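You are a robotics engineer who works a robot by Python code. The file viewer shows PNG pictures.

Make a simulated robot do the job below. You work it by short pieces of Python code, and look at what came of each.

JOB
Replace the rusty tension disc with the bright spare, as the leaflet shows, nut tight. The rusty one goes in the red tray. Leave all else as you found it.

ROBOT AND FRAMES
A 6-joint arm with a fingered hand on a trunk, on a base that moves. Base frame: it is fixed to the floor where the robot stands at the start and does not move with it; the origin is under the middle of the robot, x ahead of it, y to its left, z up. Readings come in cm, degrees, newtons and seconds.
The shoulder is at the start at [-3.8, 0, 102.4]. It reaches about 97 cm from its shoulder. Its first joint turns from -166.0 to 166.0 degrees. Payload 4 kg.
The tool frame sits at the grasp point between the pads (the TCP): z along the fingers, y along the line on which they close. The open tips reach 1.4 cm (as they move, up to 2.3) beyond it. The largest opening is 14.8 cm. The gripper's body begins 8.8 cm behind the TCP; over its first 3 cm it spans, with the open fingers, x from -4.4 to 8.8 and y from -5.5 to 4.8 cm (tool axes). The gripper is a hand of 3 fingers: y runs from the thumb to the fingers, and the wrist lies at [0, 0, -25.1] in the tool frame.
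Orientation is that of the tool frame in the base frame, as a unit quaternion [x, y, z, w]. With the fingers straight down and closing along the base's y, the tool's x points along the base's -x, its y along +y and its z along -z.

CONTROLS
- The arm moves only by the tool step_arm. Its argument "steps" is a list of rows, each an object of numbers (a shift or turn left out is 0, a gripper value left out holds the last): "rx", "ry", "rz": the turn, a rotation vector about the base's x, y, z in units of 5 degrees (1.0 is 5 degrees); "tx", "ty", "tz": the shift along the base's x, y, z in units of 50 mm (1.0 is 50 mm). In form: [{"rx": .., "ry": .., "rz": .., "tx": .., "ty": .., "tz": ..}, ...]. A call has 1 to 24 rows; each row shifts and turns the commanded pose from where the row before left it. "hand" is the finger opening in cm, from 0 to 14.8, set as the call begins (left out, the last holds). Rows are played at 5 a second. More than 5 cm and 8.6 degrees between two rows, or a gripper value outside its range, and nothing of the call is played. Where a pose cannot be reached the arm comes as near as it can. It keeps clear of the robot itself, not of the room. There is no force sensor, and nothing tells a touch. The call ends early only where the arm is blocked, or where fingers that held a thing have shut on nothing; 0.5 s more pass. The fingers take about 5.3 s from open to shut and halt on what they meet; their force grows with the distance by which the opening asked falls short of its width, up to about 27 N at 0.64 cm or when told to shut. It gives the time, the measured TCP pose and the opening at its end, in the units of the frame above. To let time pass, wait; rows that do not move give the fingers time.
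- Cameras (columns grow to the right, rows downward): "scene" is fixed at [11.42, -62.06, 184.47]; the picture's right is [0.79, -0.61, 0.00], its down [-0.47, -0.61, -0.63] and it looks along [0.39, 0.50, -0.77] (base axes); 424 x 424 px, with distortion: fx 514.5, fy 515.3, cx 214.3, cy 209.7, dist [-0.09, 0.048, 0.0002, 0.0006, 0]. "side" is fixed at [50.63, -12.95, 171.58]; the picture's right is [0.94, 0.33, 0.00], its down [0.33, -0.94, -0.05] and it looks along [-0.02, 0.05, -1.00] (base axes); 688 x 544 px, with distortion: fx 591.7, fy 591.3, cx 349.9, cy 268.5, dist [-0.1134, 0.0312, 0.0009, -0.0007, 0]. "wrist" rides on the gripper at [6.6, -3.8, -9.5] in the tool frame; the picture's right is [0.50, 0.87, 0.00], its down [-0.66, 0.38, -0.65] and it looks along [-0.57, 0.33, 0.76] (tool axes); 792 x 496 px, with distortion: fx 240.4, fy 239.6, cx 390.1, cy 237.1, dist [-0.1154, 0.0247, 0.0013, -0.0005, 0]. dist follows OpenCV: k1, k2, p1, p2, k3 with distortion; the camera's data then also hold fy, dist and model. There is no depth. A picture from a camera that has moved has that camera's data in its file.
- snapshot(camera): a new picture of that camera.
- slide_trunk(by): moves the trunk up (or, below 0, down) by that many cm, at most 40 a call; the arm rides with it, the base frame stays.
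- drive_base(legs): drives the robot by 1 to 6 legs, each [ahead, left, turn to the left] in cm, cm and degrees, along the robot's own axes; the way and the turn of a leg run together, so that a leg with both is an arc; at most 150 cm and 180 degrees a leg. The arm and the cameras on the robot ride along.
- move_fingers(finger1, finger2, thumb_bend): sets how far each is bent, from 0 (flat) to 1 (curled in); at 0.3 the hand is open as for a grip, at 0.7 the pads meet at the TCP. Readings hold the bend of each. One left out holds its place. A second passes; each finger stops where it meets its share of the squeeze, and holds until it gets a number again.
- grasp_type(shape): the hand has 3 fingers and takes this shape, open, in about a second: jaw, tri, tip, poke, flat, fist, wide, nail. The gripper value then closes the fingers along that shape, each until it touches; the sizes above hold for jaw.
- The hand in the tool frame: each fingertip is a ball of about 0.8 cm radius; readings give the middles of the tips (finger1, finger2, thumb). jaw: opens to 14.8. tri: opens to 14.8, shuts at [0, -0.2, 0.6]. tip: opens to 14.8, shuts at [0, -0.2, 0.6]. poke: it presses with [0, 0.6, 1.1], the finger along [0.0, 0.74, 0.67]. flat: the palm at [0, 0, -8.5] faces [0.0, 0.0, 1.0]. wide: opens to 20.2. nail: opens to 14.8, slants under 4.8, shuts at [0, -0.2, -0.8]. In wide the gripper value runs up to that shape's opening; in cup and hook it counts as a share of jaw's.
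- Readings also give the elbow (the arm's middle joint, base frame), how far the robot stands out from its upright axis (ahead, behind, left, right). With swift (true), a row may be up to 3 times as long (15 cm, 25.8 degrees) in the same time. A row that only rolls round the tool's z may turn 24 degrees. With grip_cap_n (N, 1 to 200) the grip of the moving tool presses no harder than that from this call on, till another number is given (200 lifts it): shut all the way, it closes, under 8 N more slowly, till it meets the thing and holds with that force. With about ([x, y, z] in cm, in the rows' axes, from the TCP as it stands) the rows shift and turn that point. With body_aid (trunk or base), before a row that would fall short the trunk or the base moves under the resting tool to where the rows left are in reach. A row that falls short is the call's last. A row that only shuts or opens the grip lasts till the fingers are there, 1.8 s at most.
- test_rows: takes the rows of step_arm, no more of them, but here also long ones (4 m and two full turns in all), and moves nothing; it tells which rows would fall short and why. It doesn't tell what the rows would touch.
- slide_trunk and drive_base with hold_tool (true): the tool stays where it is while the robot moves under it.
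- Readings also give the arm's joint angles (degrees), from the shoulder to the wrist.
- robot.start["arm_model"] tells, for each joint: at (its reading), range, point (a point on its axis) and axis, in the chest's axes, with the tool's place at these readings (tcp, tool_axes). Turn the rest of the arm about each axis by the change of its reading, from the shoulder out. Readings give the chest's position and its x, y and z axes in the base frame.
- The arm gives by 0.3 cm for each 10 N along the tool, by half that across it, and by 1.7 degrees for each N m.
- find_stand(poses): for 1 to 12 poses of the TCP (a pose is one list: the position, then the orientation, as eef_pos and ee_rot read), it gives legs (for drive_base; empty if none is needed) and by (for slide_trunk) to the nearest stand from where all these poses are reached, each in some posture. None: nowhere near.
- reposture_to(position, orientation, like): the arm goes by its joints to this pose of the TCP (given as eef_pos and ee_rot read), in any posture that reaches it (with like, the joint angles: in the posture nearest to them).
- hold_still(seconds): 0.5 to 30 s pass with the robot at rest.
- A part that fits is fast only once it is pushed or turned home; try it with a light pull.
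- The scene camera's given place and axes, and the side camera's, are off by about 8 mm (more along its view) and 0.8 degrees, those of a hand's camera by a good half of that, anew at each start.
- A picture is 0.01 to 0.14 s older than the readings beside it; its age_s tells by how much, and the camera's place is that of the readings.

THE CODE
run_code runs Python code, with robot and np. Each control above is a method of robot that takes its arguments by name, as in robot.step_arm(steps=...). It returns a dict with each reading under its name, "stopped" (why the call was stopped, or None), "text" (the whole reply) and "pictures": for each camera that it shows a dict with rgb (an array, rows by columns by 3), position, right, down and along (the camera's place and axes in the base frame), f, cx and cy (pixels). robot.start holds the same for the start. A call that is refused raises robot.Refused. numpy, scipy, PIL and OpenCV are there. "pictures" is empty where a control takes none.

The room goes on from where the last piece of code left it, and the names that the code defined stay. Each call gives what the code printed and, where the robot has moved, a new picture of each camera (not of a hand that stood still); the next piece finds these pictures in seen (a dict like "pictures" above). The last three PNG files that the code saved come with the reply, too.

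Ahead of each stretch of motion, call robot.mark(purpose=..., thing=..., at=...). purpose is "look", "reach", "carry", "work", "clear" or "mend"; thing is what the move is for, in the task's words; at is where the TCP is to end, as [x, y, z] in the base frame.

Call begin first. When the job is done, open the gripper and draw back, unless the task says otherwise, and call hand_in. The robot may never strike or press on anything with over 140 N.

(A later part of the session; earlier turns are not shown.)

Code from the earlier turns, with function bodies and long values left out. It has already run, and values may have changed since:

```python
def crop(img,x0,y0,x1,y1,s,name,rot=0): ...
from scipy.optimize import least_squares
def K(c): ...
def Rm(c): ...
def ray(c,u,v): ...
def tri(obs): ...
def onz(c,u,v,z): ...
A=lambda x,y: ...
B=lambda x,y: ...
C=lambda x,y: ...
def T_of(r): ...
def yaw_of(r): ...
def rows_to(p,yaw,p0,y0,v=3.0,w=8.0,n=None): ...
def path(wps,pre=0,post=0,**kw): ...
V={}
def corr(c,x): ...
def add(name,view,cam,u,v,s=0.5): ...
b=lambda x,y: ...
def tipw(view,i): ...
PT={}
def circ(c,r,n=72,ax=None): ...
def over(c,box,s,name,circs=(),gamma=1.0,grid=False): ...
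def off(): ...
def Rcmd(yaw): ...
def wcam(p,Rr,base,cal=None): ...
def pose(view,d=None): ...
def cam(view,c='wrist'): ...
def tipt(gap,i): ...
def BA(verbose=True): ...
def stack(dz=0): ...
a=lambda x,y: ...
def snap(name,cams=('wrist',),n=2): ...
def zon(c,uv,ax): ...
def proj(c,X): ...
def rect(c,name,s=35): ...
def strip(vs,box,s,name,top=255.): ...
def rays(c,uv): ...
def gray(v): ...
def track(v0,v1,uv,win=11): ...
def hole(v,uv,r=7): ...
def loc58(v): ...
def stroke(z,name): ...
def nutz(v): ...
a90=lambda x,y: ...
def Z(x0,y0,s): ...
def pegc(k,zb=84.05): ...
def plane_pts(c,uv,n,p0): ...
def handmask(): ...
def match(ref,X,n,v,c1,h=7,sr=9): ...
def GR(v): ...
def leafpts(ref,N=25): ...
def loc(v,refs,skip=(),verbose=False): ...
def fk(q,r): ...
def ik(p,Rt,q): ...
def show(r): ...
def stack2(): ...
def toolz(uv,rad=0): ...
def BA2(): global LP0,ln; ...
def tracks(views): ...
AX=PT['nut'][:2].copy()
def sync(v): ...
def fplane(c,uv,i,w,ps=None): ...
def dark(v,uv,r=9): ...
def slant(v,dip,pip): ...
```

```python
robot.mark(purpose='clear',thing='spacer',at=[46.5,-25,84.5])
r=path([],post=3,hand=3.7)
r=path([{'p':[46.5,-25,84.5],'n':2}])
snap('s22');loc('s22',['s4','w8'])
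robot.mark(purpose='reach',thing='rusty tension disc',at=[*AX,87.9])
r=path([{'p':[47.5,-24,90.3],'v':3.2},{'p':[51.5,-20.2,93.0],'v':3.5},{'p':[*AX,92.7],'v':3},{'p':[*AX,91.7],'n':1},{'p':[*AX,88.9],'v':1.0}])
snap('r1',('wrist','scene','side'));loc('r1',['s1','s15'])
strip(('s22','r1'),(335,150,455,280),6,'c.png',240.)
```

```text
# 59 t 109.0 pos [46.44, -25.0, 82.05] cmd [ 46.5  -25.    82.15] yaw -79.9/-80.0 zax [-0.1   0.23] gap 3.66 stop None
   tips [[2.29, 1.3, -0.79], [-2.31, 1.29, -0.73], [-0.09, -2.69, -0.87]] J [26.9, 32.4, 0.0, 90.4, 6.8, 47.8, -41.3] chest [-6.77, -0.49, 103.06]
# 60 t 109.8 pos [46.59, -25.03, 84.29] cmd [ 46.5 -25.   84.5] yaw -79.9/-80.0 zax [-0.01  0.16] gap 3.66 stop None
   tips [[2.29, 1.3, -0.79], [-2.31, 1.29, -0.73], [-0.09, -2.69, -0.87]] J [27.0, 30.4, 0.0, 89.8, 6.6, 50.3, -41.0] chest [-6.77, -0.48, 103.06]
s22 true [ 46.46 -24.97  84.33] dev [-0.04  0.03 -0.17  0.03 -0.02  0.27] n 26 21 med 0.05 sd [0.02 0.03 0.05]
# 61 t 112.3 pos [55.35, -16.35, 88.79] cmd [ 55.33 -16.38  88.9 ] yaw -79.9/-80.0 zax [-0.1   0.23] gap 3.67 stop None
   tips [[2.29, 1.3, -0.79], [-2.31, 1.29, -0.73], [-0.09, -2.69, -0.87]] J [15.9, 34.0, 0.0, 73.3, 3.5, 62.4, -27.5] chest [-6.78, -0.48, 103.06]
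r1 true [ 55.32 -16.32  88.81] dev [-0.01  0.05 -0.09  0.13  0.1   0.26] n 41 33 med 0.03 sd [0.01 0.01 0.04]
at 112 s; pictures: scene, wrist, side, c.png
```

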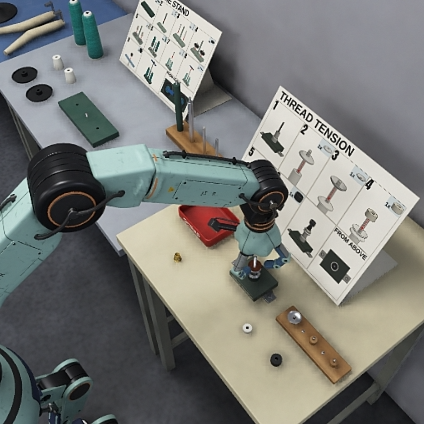

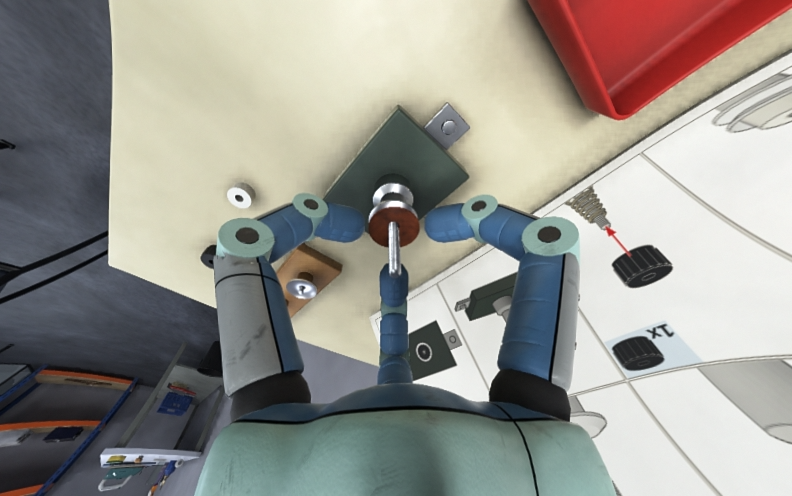

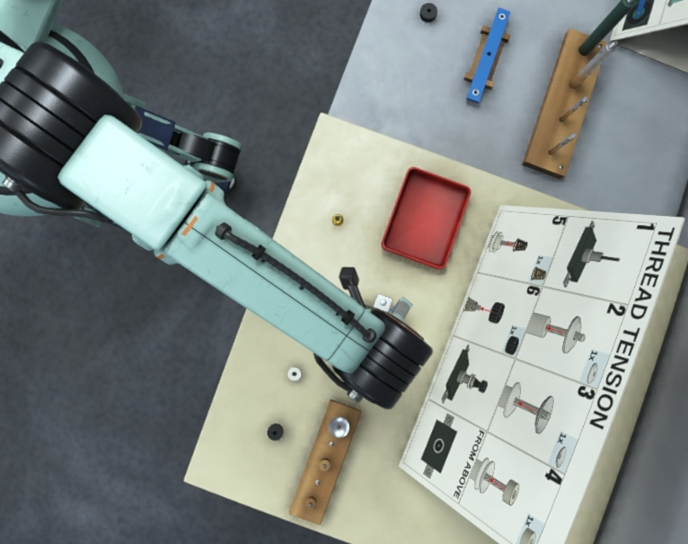

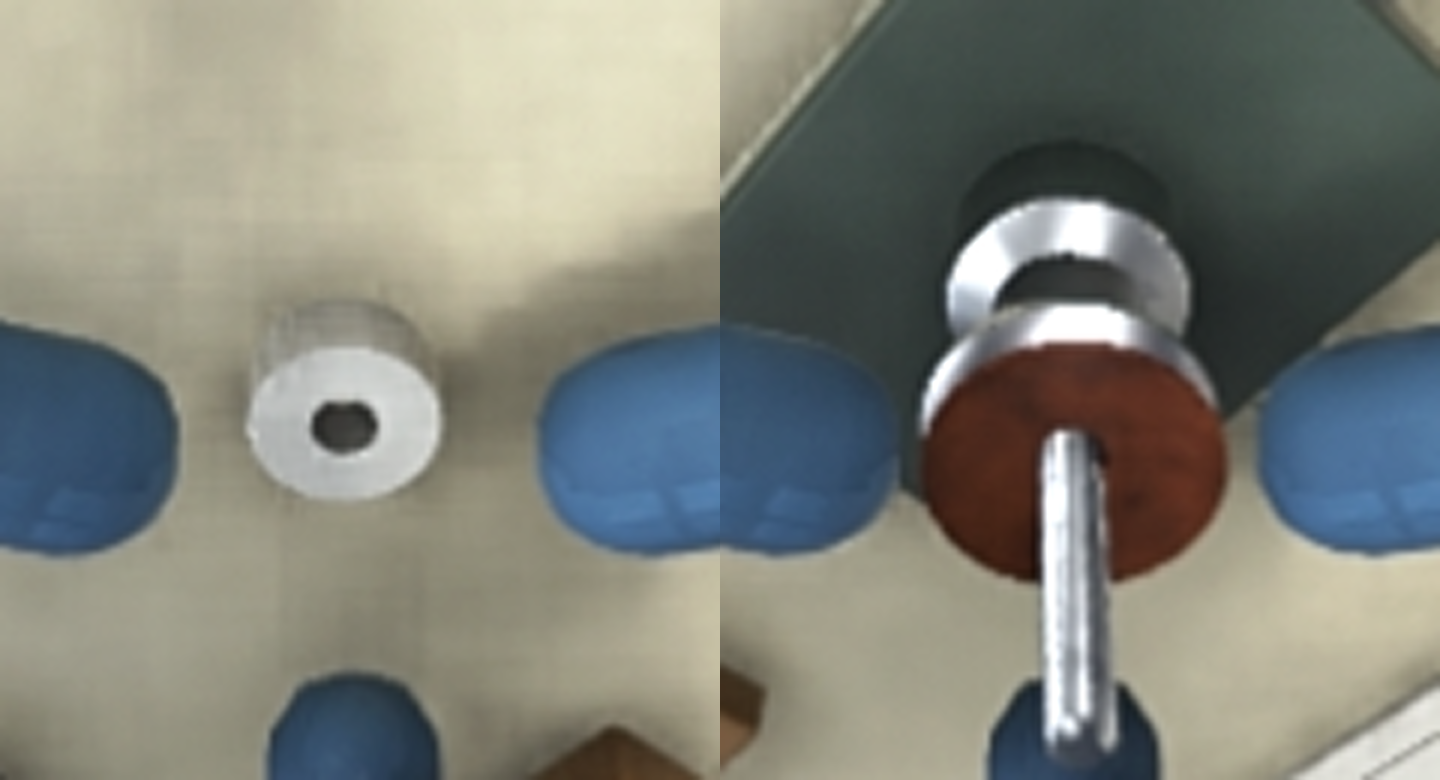

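```python
sync('r1')
r=path([{'p':[*AX,87.85],'n':2}])
snap('r2');loc('r2',['r1','s17'])
r=path([],post=4,hand=2.0,grip_cap_n=5)
snap('r3');loc('r3',['r1','s17'])
robot.mark(purpose='carry',thing='rusty tension disc',at=[57,3,83])
r=path([{'p':[*AX,90.1],'v':.75}])
snap('r4',('wrist','scene'));loc('r4',['s1','s15'])
strip(('r2','r3','r4'),(355,175,435,295),7,'c.png',200.)
```

```text
# 62 t 112.9 pos [55.3, -16.61, 87.73] cmd [ 55.33 -16.38  87.85] yaw -79.9/-80.0 zax [-0.1   0.23] gap 3.67 stop None
   tips [[2.29, 1.3, -0.79], [-2.31, 1.29, -0.73], [-0.09, -2.69, -0.87]] J [16.0, 34.6, 0.0, 73.6, 3.6, 61.4, -27.6] chest [-6.77, -0.49, 103.06]
r2 true [ 55.35 -16.49  88.07] dev [ 0.02 -0.12  0.22  0.14  0.09  0.26] n 52 44 med 0.04 sd [0.01 0.01 0.04]
# 63 t 114.6 pos [55.3, -16.57, 87.74] cmd [ 55.33 -16.38  87.85] yaw -79.9/-80.0 zax [-0.1   0.23] gap 2.4 stop None
   tips [[1.68, 0.99, -0.78], [-1.73, 1.03, -0.89], [-0.01, -2.05, -0.79]] J [15.9, 34.6, 0.0, 73.7, 3.5, 61.4, -27.6] chest [-6.78, -0.48, 103.06]
r3 true [ 55.34 -16.44  88.  ] dev [ 0.01 -0.06  0.15  0.12  0.04  0.26] n 52 44 med 0.05 sd [0.01 0.01 0.04]
# 64 t 115.7 pos [55.31, -16.54, 89.97] cmd [ 55.33 -16.38  90.1 ] yaw -79.9/-80.0 zax [-0.1   0.23] gap 2.41 stop None
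   tips [[1.68, 0.99, -0.78], [-1.73, 1.03, -0.89], [-0.01, -2.05, -0.79]] J [16.0, 33.1, 0.0, 72.5, 3.5, 64.0, -27.5] chest [-6.77, -0.49, 103.06]
r4 true [ 55.31 -16.42  90.18] dev [-0.02 -0.04  0.08  0.09 -0.07  0.22] n 51 41 med 0.03 sd [0.01 0.01 0.05]
at 116 s; pictures: scene, wrist, side, c.png
```

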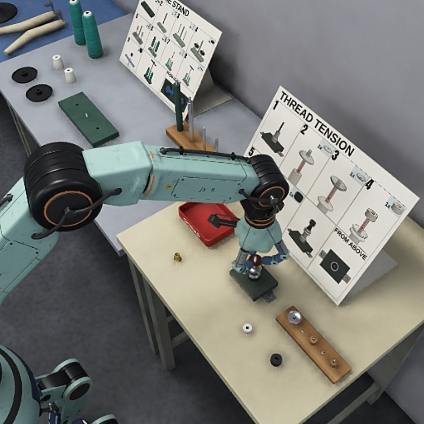

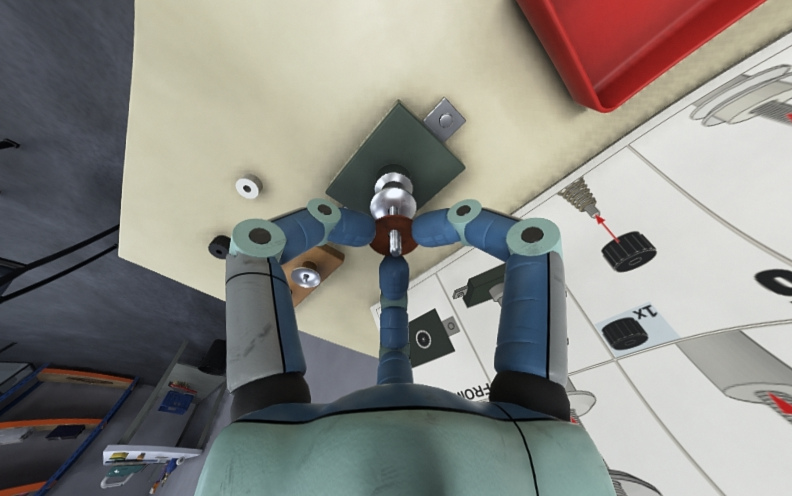

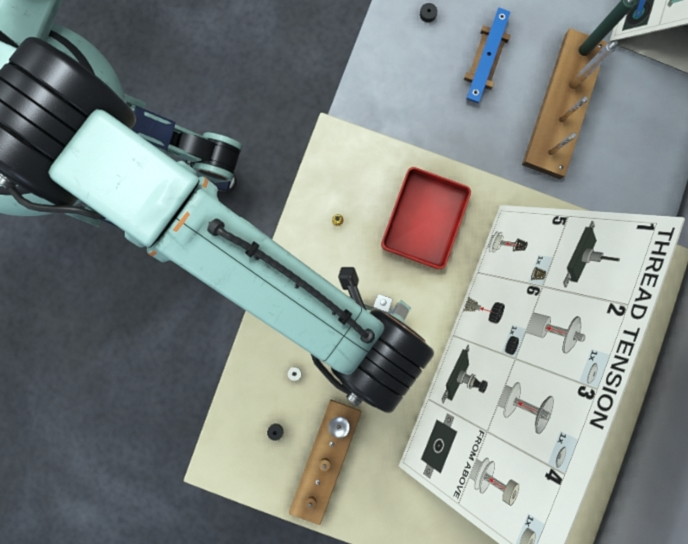

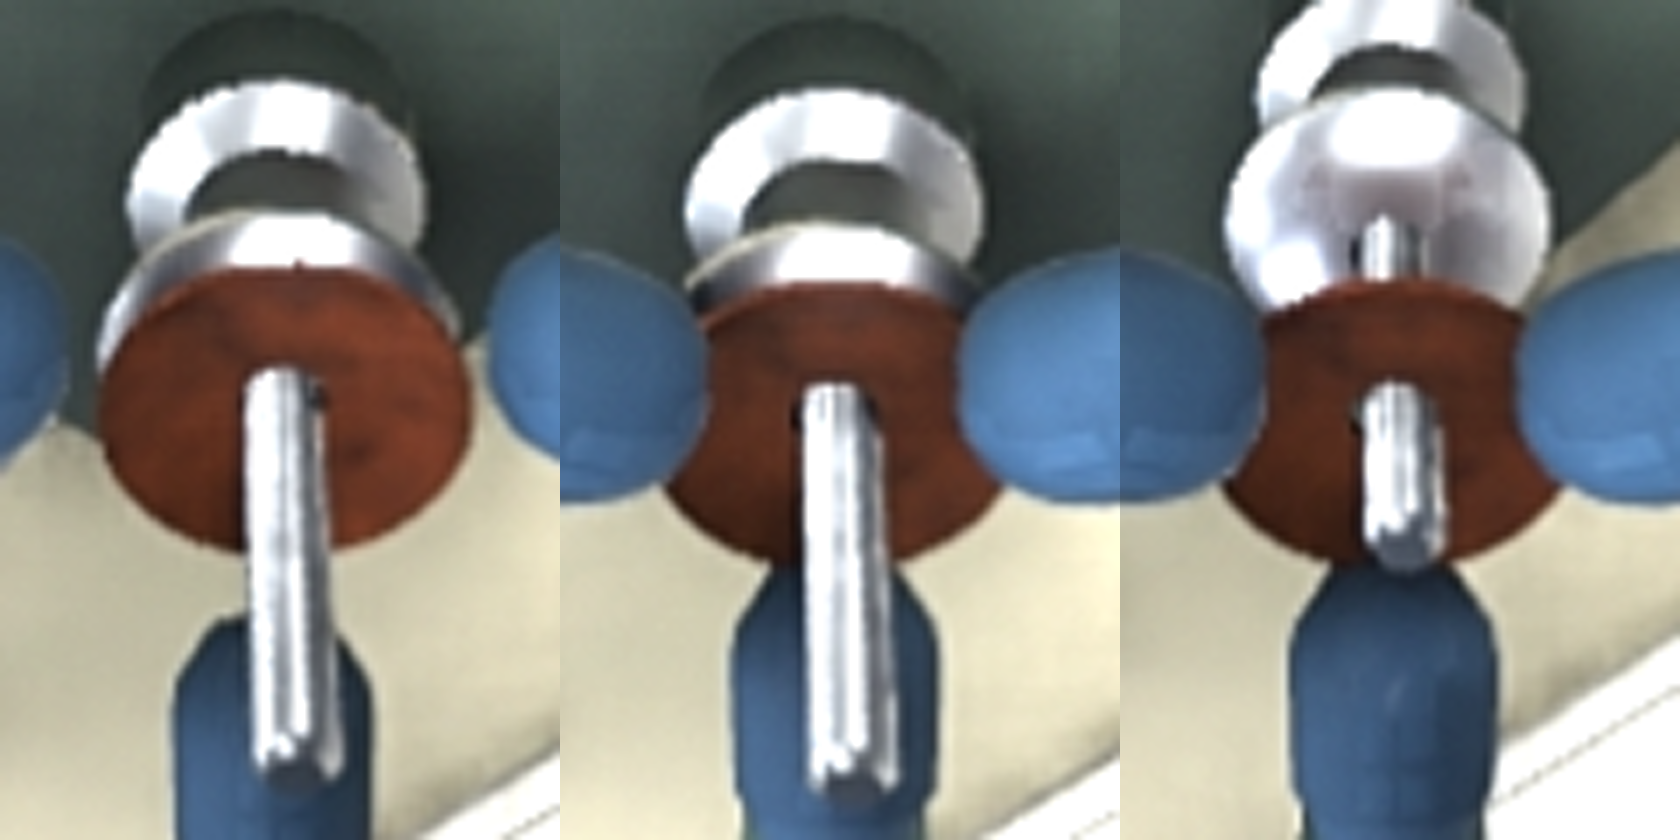

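```python
r=path([{'p':[*AX,92.5],'v':.8}])
snap('r5',('wrist','scene'));loc('r5',['s20','s3'])
cs_=cam('v0','side');cc_=cam('v0','scene')
for u1,u2 in [((410,167),(177.5,206.5)),((471,188),(209.5,189.5)),((443,270),(242,222.5)),((381,248),(208,241.5))]: print(tri([(cs_,*u1),(cc_,*u2)]))
r=path([{'p':[55.4,-15.3,92.9],'n':1},{'p':[56.5,-4,91.5],'v':2.8},{'p':[57.2,1.5,87.5],'v':2.5}])
snap('r6',('wrist','scene','side'))
strip(('r5','r6'),(335,150,455,280),6,'c.png',240.)
crop(V['v0']['side']['rgb'],370,155,485,285,8,'a.png')
```

```text
# 65 t 116.8 pos [55.35, -16.56, 92.35] cmd [ 55.33 -16.38  92.5 ] yaw -79.9/-80.0 zax [-0.1   0.23] gap 2.41 stop None
   tips [[1.68, 0.99, -0.78], [-1.73, 1.03, -0.89], [-0.01, -2.05, -0.79]] J [16.2, 31.8, 0.0, 70.9, 3.4, 66.9, -27.5] chest [-6.67, -0.57, 102.95]
r5 true [ 55.27 -16.44  92.53] dev [-0.06 -0.07  0.03  0.1  -0.    0.2 ] n 51 41 med 0.05 sd [0.01 0.01 0.04]
(array([52.63,  9.29, 85.71]), [0.01, 0.01])
(array([62.27,  9.31, 85.33]), [0.14, 0.14])
(array([62.3 , -3.54, 84.79]), [0.21, 0.21])
(array([52.47, -3.36, 85.1 ]), [0.02, 0.02])
# 66 t 119.2 pos [57.18, 1.53, 87.36] cmd [57.2  1.5 87.5] yaw -79.9/-80.0 zax [-0.01  0.16] gap 2.4 stop None
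   tips [[1.68, 0.99, -0.78], [-1.73, 1.03, -0.89], [-0.01, -2.05, -0.79]] J [-1.9, 34.2, 0.0, 74.6, -0.3, 60.4, -8.2] chest [-6.69, -0.58, 102.95]
at 119 s; pictures: scene, wrist, side, c.png, a.png
```

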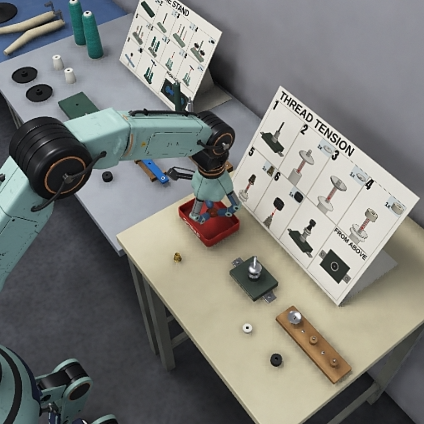

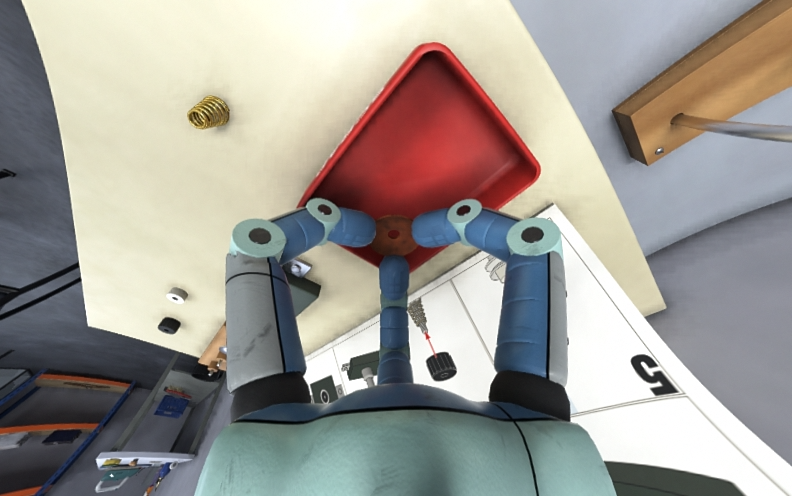

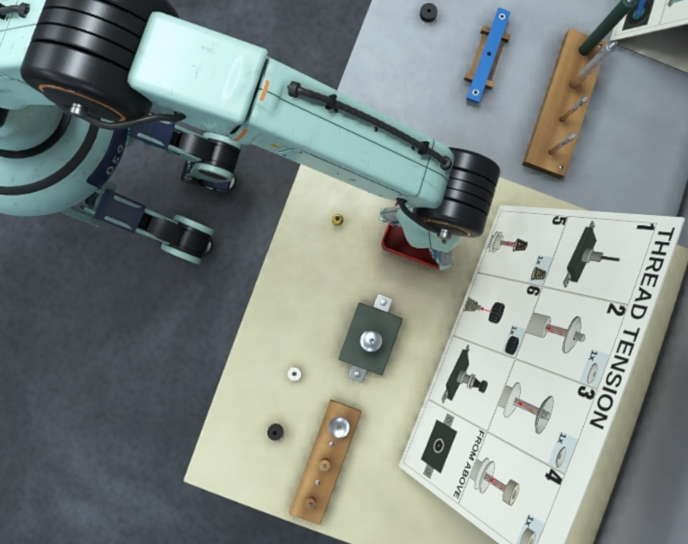

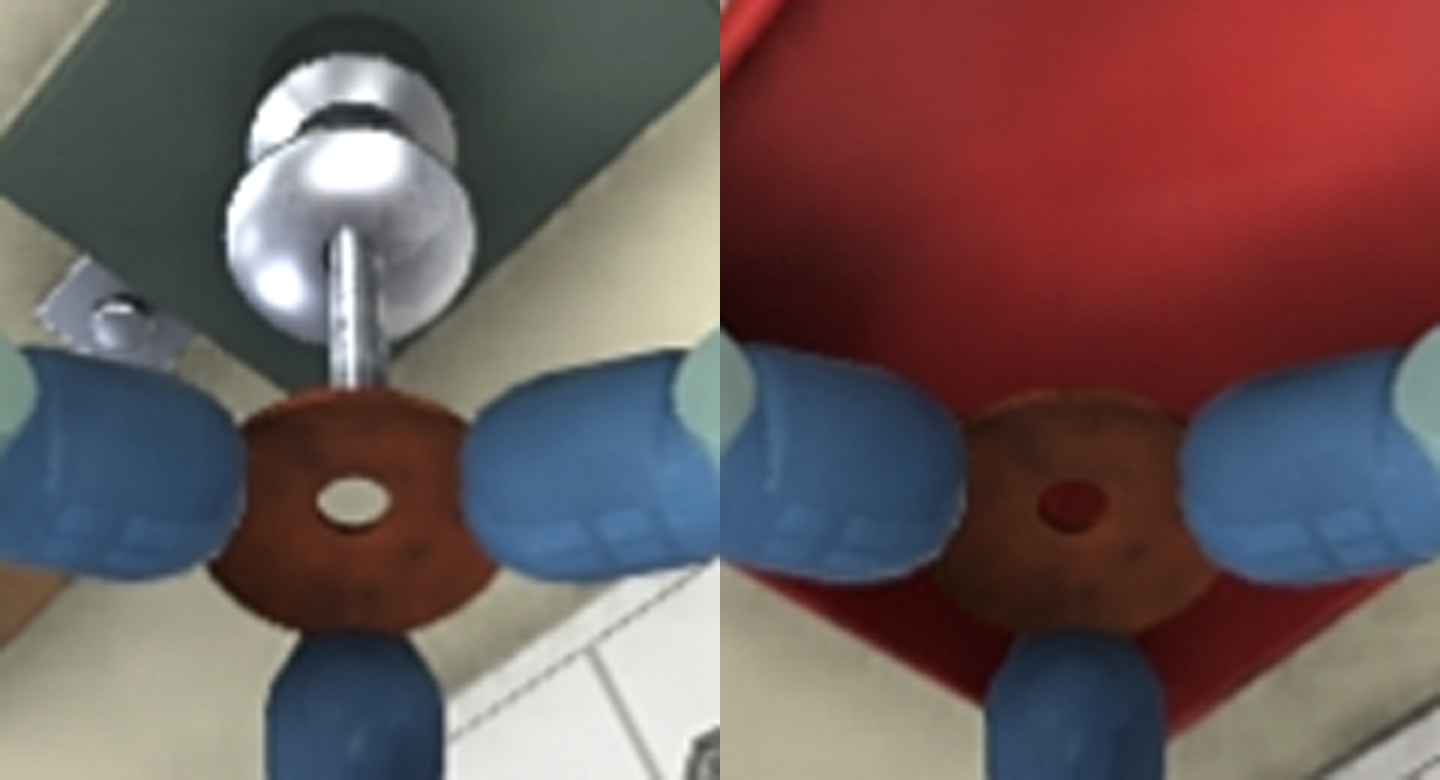

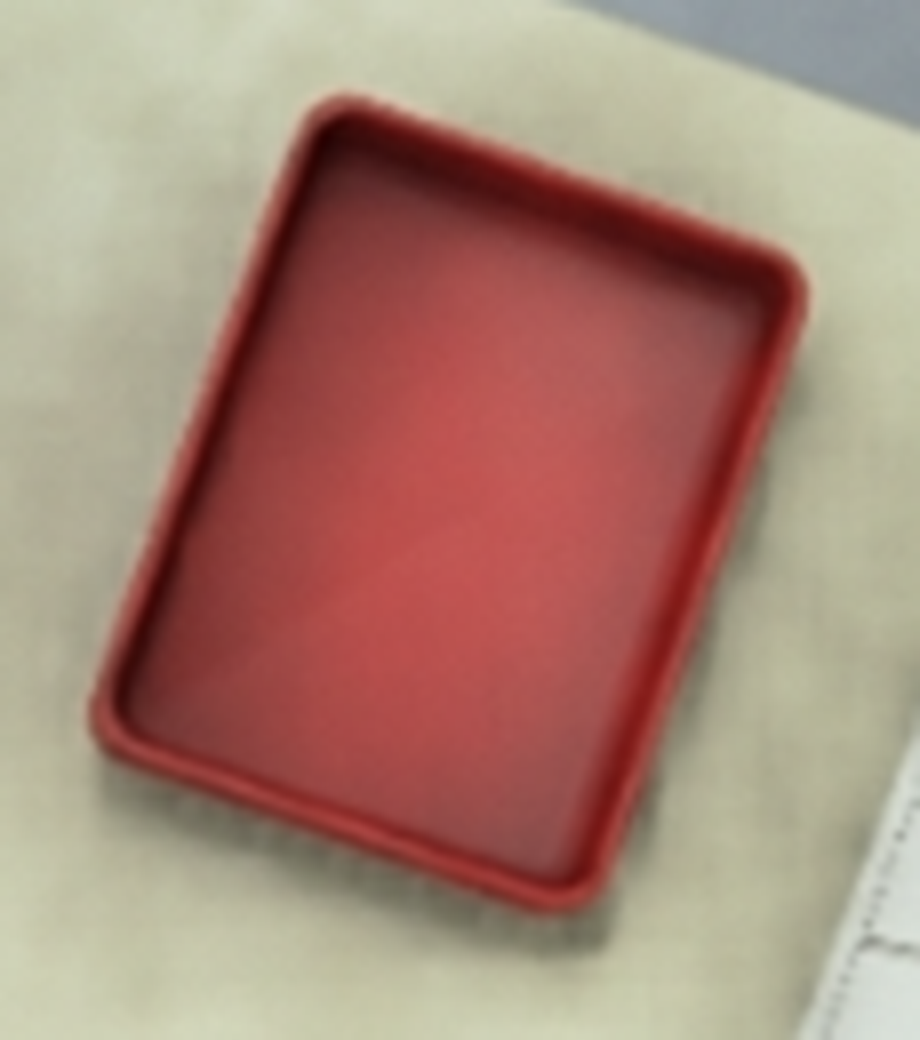

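```python
loc('r6',['s3','s1','r5'])
zt=Z(370,155,8)
for uw,us in [((434,43),zt(333,96)),((540,171),zt(803,275))]: print(tri([(cam('r6'),*uw),(cs_,*us)]))
print(tri([(cam('s1'),601,112.5),(cs_,*zt(582,908))]))
ZR=84.9
ic=np.array([onz(cs_,*zt(*q),ZR) for q in[(330,103),(797,275),(578,897),(105,735)]]);print(ic)
rim=np.vstack([np.linspace(ic[i],ic[(i+1)%4],80) for i in range(4)])
def clr(p,yaw,dr):
    m=9
    for az in np.radians(yaw+np.array([150,270,30])):
        er=np.array([np.cos(az),np.sin(az),0]);J=[p+er*r_+[0,0,z_] for r_,z_ in[(2+dr,.8),(4.0+dr,1.6),(5.8+dr,4.5)]]
        for a_,b_ in zip(J,J[1:]):
            for t in np.linspace(0,1,8): m=min(m,np.linalg.norm(rim-(a_+(b_-a_)*t),axis=1).min()-1.0)
    return m
for yaw in(-80,-90):
  for z in(84.2,83.9,83.6,83.3,83.0):
    best=max((clr(np.array([x,y,z]),yaw,.35),x,y) for x in np.arange(57.4,58.8,.1) for y in(2,2.5,3));print(yaw,z,np.round(best,2))
```

```text
Traceback (most recent call last):
  File "code57", line 2, in <module>
    loc('r6',['s3','s1','r5'])
    ~~~^^^^^^^^^^^^^^^^^^^^^^^
  File "code29", line 53, in loc
    s=least_squares(lambda d:np.r_[((proj(wcam(*pose(v,d),V[v]['wrist']),Xs)-U)/sg).ravel(),(d-d0)/[.3,.3,.3,.15,.15,.15]],VC[v],loss='cauchy',f_scale=2);VC[v]=s.x
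  File "code29", line 53, in <lambda>
    s=least_squares(lambda d:np.r_[((proj(wcam(*pose(v,d),V[v]['wrist']),Xs)-U)/sg).ravel(),(d-d0)/[.3,.3,.3,.15,.15,.15]],VC[v],loss='cauchy',f_scale=2);VC[v]=s.x
                                     ~~~~^^^^^^^^^^^^^^^^^^^^^^^^^^^^^^^^^^^
  File "code14", line 15, in proj
    Y=(X-c['position'])@Rm(c).T;x=Y[:,0]/Y[:,2];y=Y[:,1]/Y[:,2];r2=x*x+y*y;k=c['dist'];g=1+k[0]*r2+k[1]*r2*r2
       ~^~~~~~~~~~~~~~
ValueError: operands could not be broadcast together with shapes (1,0) (3,)
at 119 s; pictures: none, as the robot has not moved
```

```python
zt=Z(370,155,8)
for uw,us in [((434,43),zt(333,96)),((540,171),zt(803,275))]: print(tri([(cam('r6'),*uw),(cs_,*us)]))
print(tri([(cam('s1'),601,112.5),(cs_,*zt(582,908))]))
ZR=84.9
ic=np.array([onz(cs_,*zt(*q),ZR) for q in[(330,103),(797,275),(578,897),(105,735)]]);print(ic)
rim=np.vstack([np.linspace(ic[i],ic[(i+1)%4],80) for i in range(4)])
def clr(p,yaw,dr):
    m=9
    for az in np.radians(yaw+np.array([150,270,30])):
        er=np.array([np.cos(az),np.sin(az),0]);J=[p+er*r_+[0,0,z_] for r_,z_ in[(2+dr,.8),(4.0+dr,1.6),(5.8+dr,4.5)]]
        for a_,b_ in zip(J,J[1:]):
            for t in np.linspace(0,1,8): m=min(m,np.linalg.norm(rim-(a_+(b_-a_)*t),axis=1).min()-1.0)
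    return m
for yaw in(-80,-90):
  for z in(84.2,83.9,83.6,83.3,83.0):
    best=max((clr(np.array([x,y,z]),yaw,.35),x,y) for x in np.arange(57.4,58.8,.1) for y in(2,2.5,3));print(yaw,z,np.round(best,2))
```

```text
(array([52.76,  9.51, 85.24]), [0.03, 0.03])
(array([62.13,  9.41, 84.84]), [0.07, 0.07])
(array([61.89, -3.11, 84.91]), [0.07, 0.07])
[[52.78  9.47 84.9 ]
 [62.    9.29 84.9 ]
 [61.79 -3.01 84.9 ]
 [52.64 -3.04 84.9 ]]
-80 84.2 [ 0.36 58.    2.5 ]
-80 83.9 [ 0.19 58.    2.5 ]
-80 83.6 [ 0.06 58.    2.  ]
-80 83.3 [-0.12 58.    2.  ]
-80 83.0 [-0.22 58.1   3.  ]
-90 84.2 [ 0.54 58.4   3.  ]
-90 83.9 [ 0.39 58.4   3.  ]
-90 83.6 [ 0.29 58.4   3.  ]
-90 83.3 [ 0.17 58.4   2.5 ]
-90 83.0 [ 0.03 58.5   3.  ]
at 119 s; pictures: none, as the robot has not moved
```

```python
robot.mark(purpose='carry',thing='rusty tension disc',at=[58.4,2.8,83.4])
r=path([{'p':[58.4,2.8,85.4],'yaw':-90,'n':2},{'p':[58.4,2.8,83.4],'n':3}])
robot.mark(purpose='clear',thing='rusty tension disc',at=[58.4,2.8,86.5])
r=path([],post=3,hand=3.15)
snap('r7')
r=path([{'p':[58.4,2.8,86.5],'n':3}])
snap('r8',('wrist','scene'))
strip(('r7','r8'),(335,150,455,280),6,'c.png',200.)
```

```text
# 67 t 120.5 pos [58.44, 2.68, 83.21] cmd [58.4  2.8 83.4] yaw -89.8/-90.0 zax [-0.16  0.16] gap 2.41 stop None
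   tips [[1.68, 0.99, -0.78], [-1.73, 1.03, -0.89], [-0.01, -1.95, -0.9]] J [-3.0, 39.1, 0.0, 72.4, -0.5, 57.8, 3.0] chest [-6.68, -0.57, 102.95]
# 68 t 121.8 pos [58.44, 2.69, 83.23] cmd [58.4  2.8 83.4] yaw -89.8/-90.0 zax [-0.16  0.16] gap 3.11 stop None
   tips [[1.99, 1.23, -0.82], [-1.97, 1.14, -0.84], [0.0, -2.41, -0.8]] J [-3.0, 39.0, 0.0, 72.5, -0.5, 57.8, 3.0] chest [-6.68, -0.57, 102.95]
# 69 t 122.8 pos [58.44, 2.47, 86.25] cmd [58.4  2.8 86.5] yaw -89.8/-90.0 zax [-0.    0.16] gap 3.11 stop None
   tips [[1.99, 1.23, -0.82], [-1.97, 1.14, -0.84], [0.0, -2.41, -0.8]] J [-2.9, 36.9, 0.0, 71.2, -0.5, 61.1, 2.8] chest [-6.69, -0.57, 102.95]
at 123 s; pictures: scene, wrist, side, c.png
```

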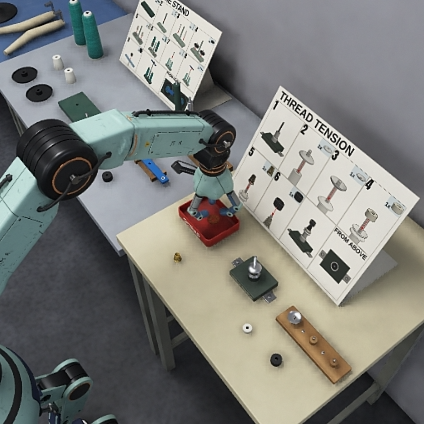

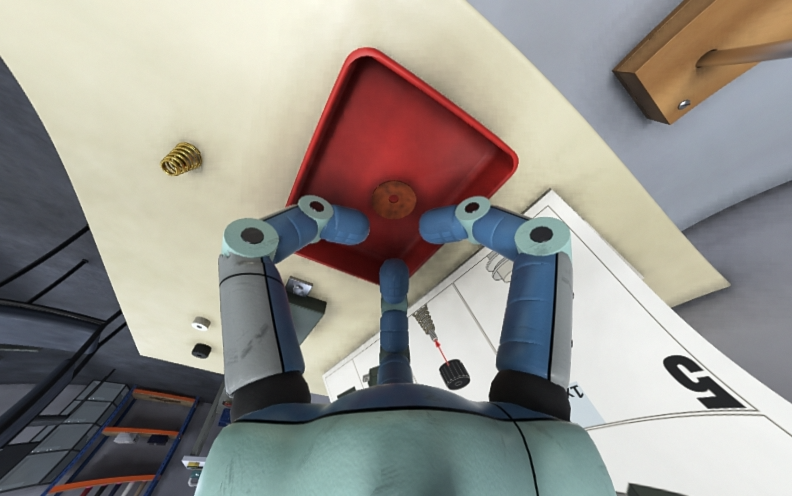

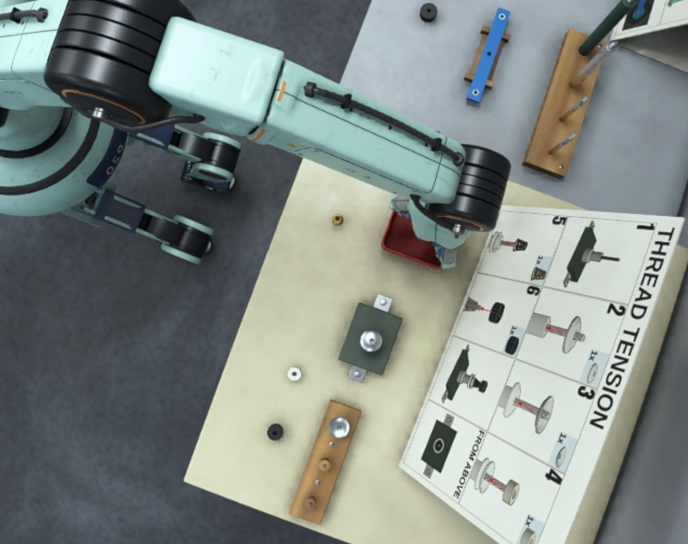

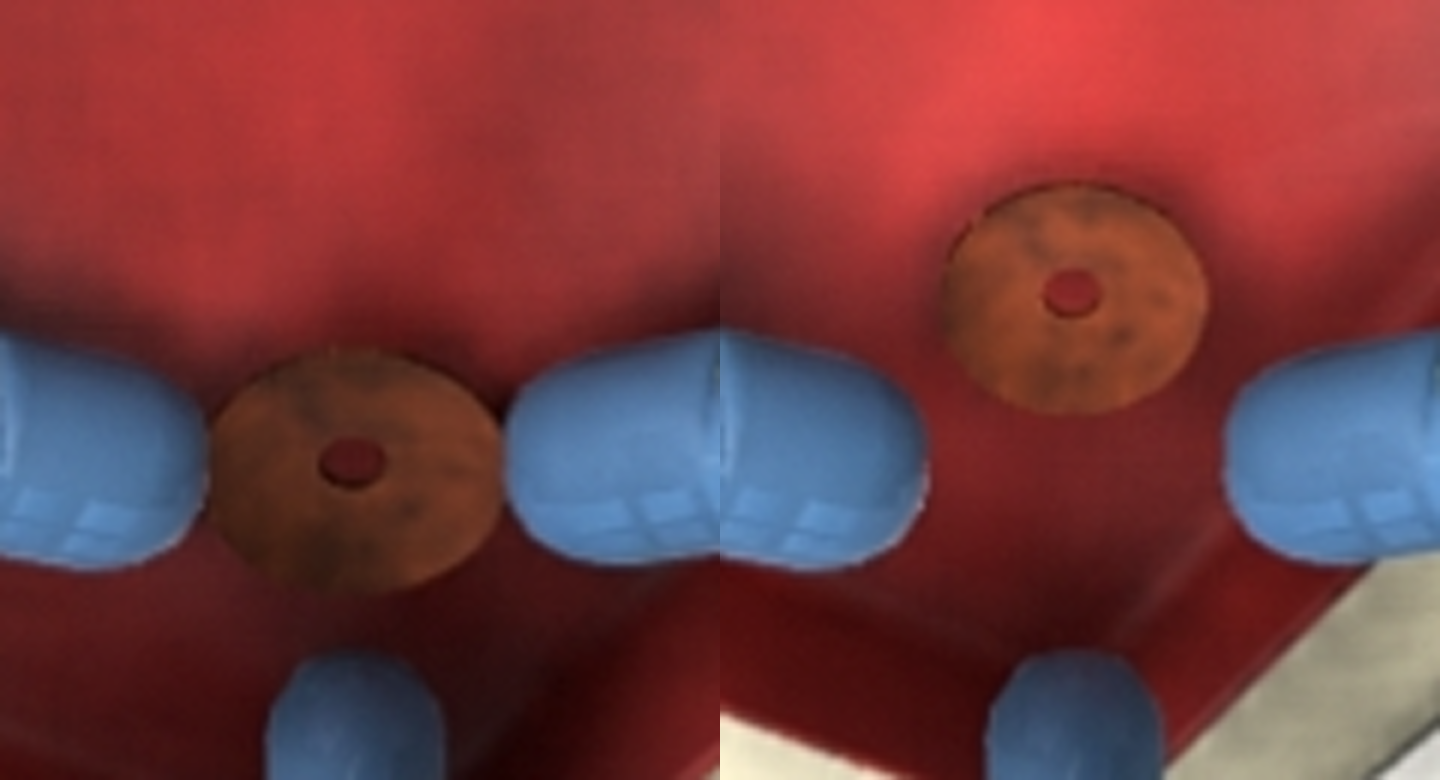

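```python
from scipy.ndimage import map_coordinates
def edges(c,Q,sr=2.5,thr=12):
    uv=proj(c,Q);t=np.roll(uv,-1,0)-np.roll(uv,1,0);n=np.c_[t[:,1],-t[:,0]];n/=np.linalg.norm(n,axis=1,keepdims=True)
    s=np.arange(-sr-.5,sr+.51,.1);pp=uv[:,None]+n[:,None]*s[None,:,None]
    I=np.stack([map_coordinates(c['rgb'][...,k].astype(float),[pp[...,1],pp[...,0]],order=3) for k in range(3)],-1)
    g=np.linalg.norm(I[:,10:]-I[:,:-10],axis=2);j=g.argmax(1);ok=(g.max(1)>thr)&(j>0)&(j<g.shape[1]-1)
    return uv+n*s[j+5][:,None],n,ok
def fitcirc(cams,c0,r0,fixr=False,tilt=False,sel=None):
    x=np.r_[c0,r0,0,0].astype(float)
    for sr in(3.5,2,1.5):
        E=[edges(c,circ(x[:3],x[3],72,x[4:]),sr) for c in cams]
        if sel is not None: E=[(e,n,ok&sel(e)) for e,n,ok in E]
        f=lambda x:np.concatenate([((proj(c,circ(x[:3],x[3],72,x[4:]))-e)*n).sum(1)[ok] for c,(e,n,ok) in zip(cams,E)]+[[(x[3]-r0)*(1e3 if fixr else .1)],x[4:]*(.02 if tilt else 100)])
        s=least_squares(f,x,loss='soft_l1',f_scale=.3);x=s.x
    return x,np.median(abs(s.fun))
P1=2*PT['peg2']-PT['peg3'];print(P1)
SP,e=fitcirc([cam(v) for v in('w1','w2','w3','s4')],[*P1[:2],84.75],1.52,tilt=True);print(SP,e)
print('rusty',fitcirc([cam(v) for v in('s20','s21')],[*AX,88.03],1.52,tilt=True))
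cs=[circ(SP[:3],SP[3],72,SP[4:]),circ(SP[:3]-[0,0,.32],.36,30),circ(SP[:3]+[0,0,.32],.36,30)]
over(cam('w3'),(515,15,610,110),10,'a.png',cs)
over(cam('s21'),(410,320,470,370),16,'b.png',cs)
```

```text
[ 55.11 -29.89  85.1 ]
[ 55.13 -29.88  84.74   1.52   1.01  -2.64] 0.2043517907452058
rusty (array([ 55.32, -16.35,  88.06,   1.52,   0.26,  -3.32]), np.float64(0.33778251022732425))
at 123 s; pictures: a.png, b.png
```

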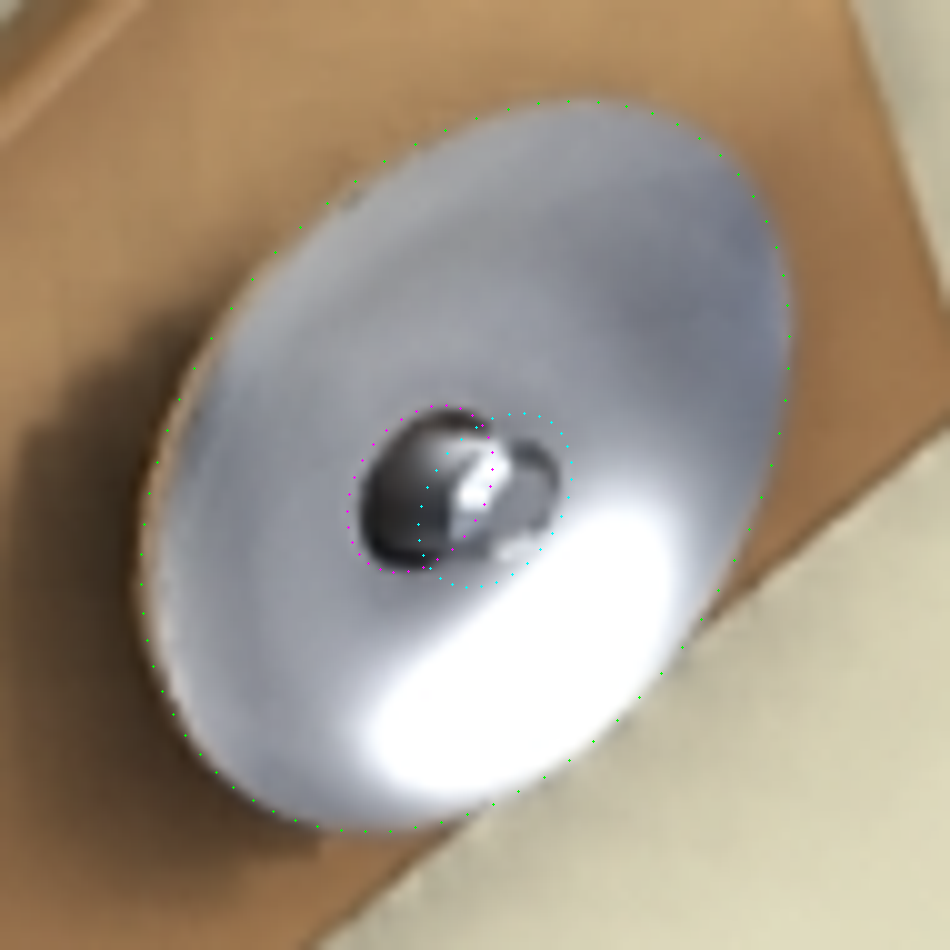

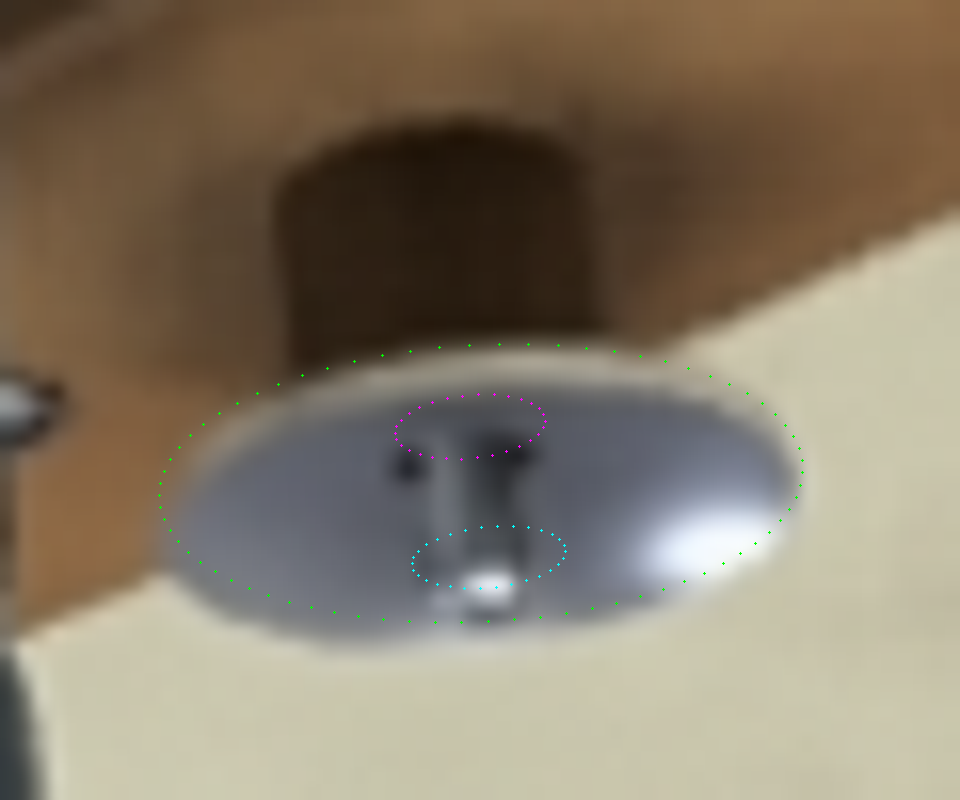

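```python
robot.mark(purpose='reach',thing='bright spare',at=[55.13,-29.88,84.66])
r=path([{'p':[57.5,-2,91],'v':3.5,'yaw':-88},{'p':[56.5,-9,94],'v':4,'yaw':-85},{'p':[55.4,-22,94],'v':4.4,'yaw':-80},{'p':[55.15,-28.5,90.5],'v':3.8},{'p':[55.13,-29.88,87.3],'n':2},{'p':[55.13,-29.88,85.7],'n':2}],hand=3.7)
snap('p1',('wrist','scene'));loc('p1',['w2','w3','w8'],verbose=True)
over(cam('p1'),(335,150,455,280),8,'a.png',cs[:2])
```

```text
# 70 t 125.8 pos [55.09, -30.09, 85.54] cmd [ 55.13 -29.88  85.7 ] yaw -80.0/-80.0 zax [0.05 0.41] gap 3.6 stop None
   tips [[2.26, 1.31, -0.84], [-2.29, 1.28, -0.81], [-0.07, -2.61, -0.9]] J [27.7, 45.2, 0.0, 58.4, 5.8, 67.1, -39.6] chest [-6.68, -0.57, 102.96]
[('c_fr', [-1.9, 1.1]), ('c_nr', [0.1, -0.1]), ('scr2', [-0.2, 0.9]), ('t2n', [0.3, 0.1]), ('t2f', [-0.8, 0.3]), ('c_fr', [0.3, -0.4]), ('t2f', [-1.2, -1.0]), ('L', [0.0, -0.0]), ('L', [-0.0, -0.0]), ('L', [-0.0, -0.1]), ('L', [-0.0, -0.1]), ('L', [0.2, 0.1]), ('L', [0.1, 0.0]), ('L', [-0.0, -0.1]), ('L', [-0.0, -0.1]), ('L', [0.2, -0.1]), ('L', [0.4, 0.0]), ('L', [0.2, -0.1]), ('L', [0.1, -0.0]), ('L', [-0.1, -0.1]), ('L', [0.1, -0.1]), ('L', [0.2, -0.1])]
p1 true [ 55.17 -30.07  85.71] dev [ 0.04 -0.19  0.01  0.37  0.01  0.25] n 22 15 med 0.1 sd [0.01 0.01 0.04]
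at 126 s; pictures: scene, wrist, side, a.png
```

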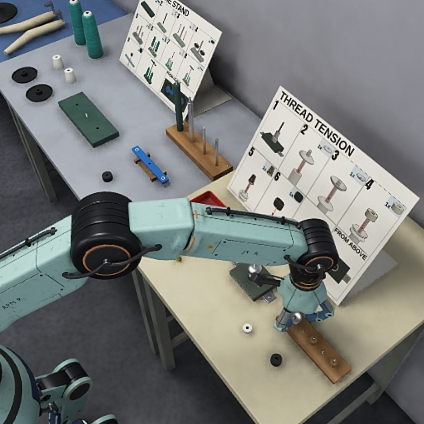

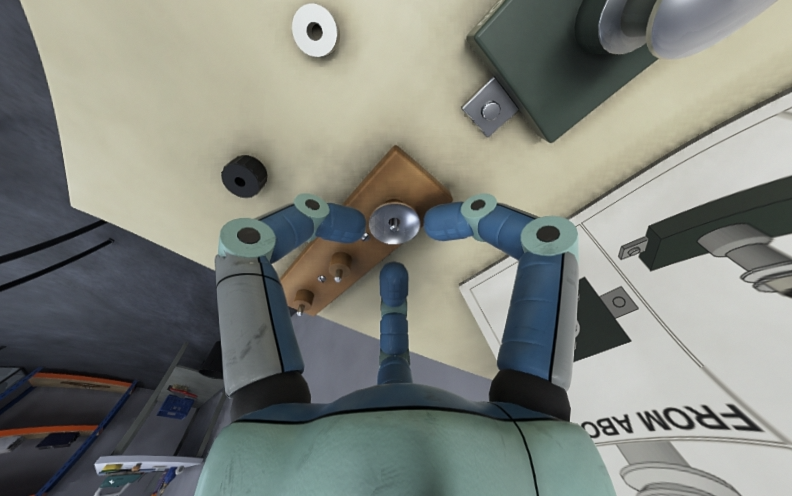

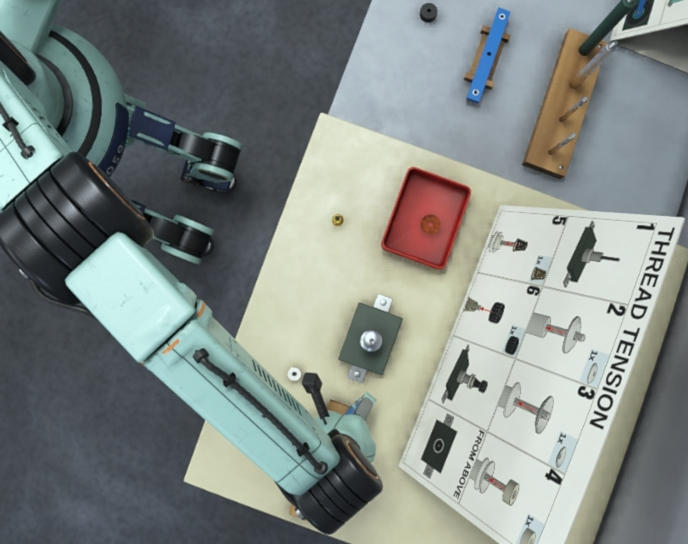

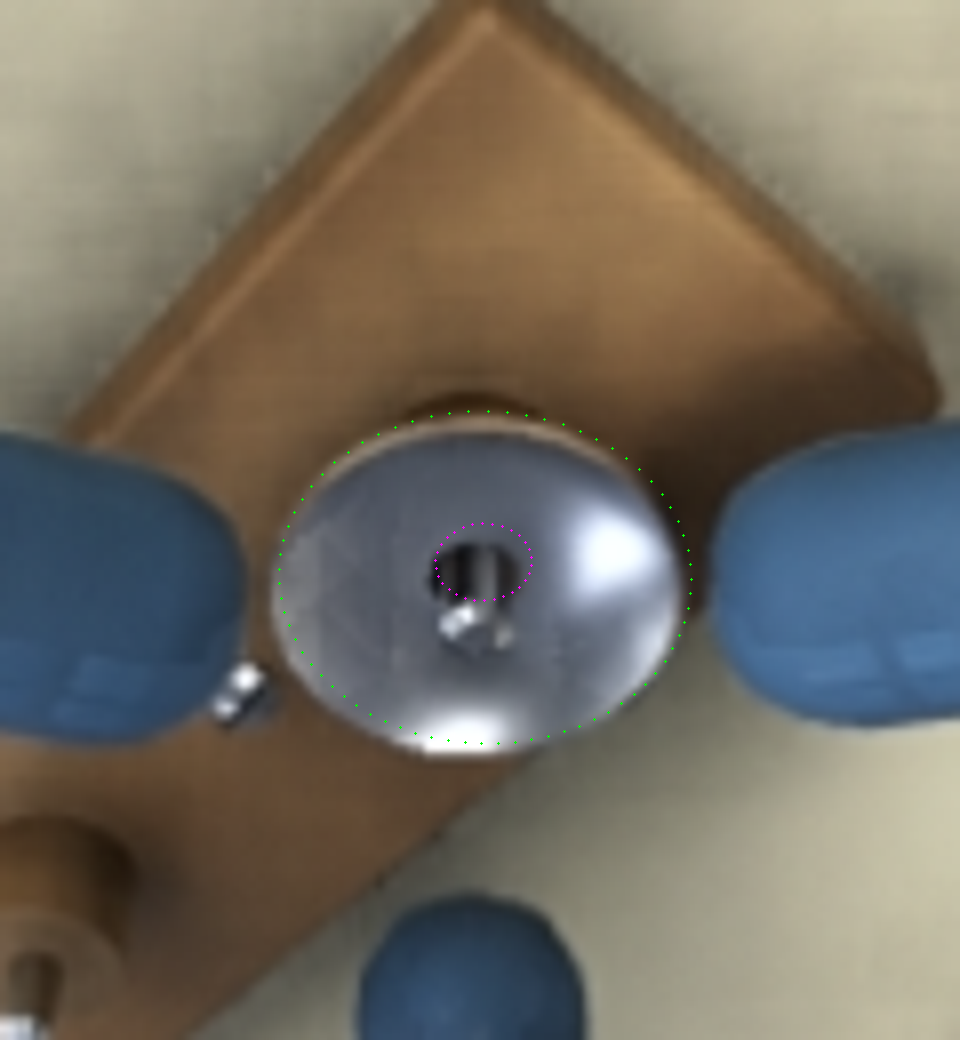

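```python
def fitxy(c,c0,r0,sel=None):
    x=np.r_[c0[:2],r0].astype(float);z=c0[2]
    for sr in(3.5,2,1.5):
        e,n,ok=edges(c,circ([*x[:2],z],x[2]),sr)
        if sel is not None: ok&=sel(e)
        s=least_squares(lambda x:np.r_[((proj(c,circ([*x[:2],z],x[2]))-e)*n).sum(1)[ok],(x[2]-r0)*10],x,loss='soft_l1',f_scale=.3);x=s.x
    return x
q=fitxy(cam('p1'),[55.13,-29.88,84.79],1.52);print(q,'rusty check',fitxy(cam('r1'),[*AX,88.05],1.52))
sync('p1')
r=path([{'p':[q[0],q[1]+.03,84.62],'n':2}])
snap('p2');loc('p2',['p1'])
print(fitxy(cam('p2'),[*q[:2],84.79],1.52))
strip(('r2','p2'),(345,175,445,295),7,'c.png',240.)
```

```text
[ 55.12 -29.97   1.53] rusty check [ 55.35 -16.38   1.53]
# 71 t 126.7 pos [55.03, -30.0, 84.51] cmd [ 55.12 -29.94  84.62] yaw -80.0/-80.0 zax [0.05 0.41] gap 3.6 stop None
   tips [[2.26, 1.31, -0.84], [-2.29, 1.28, -0.81], [-0.07, -2.61, -0.9]] J [27.6, 45.7, 0.0, 59.4, 5.9, 65.6, -39.6] chest [-6.68, -0.57, 102.95]
p2 true [ 55.13 -29.93  84.67] dev [0.   0.01 0.05 0.32 0.04 0.23] n 28 22 med 0.06 sd [0.01 0.01 0.03]
[ 55.12 -29.98   1.54]
at 127 s; pictures: scene, wrist, side, c.png
```

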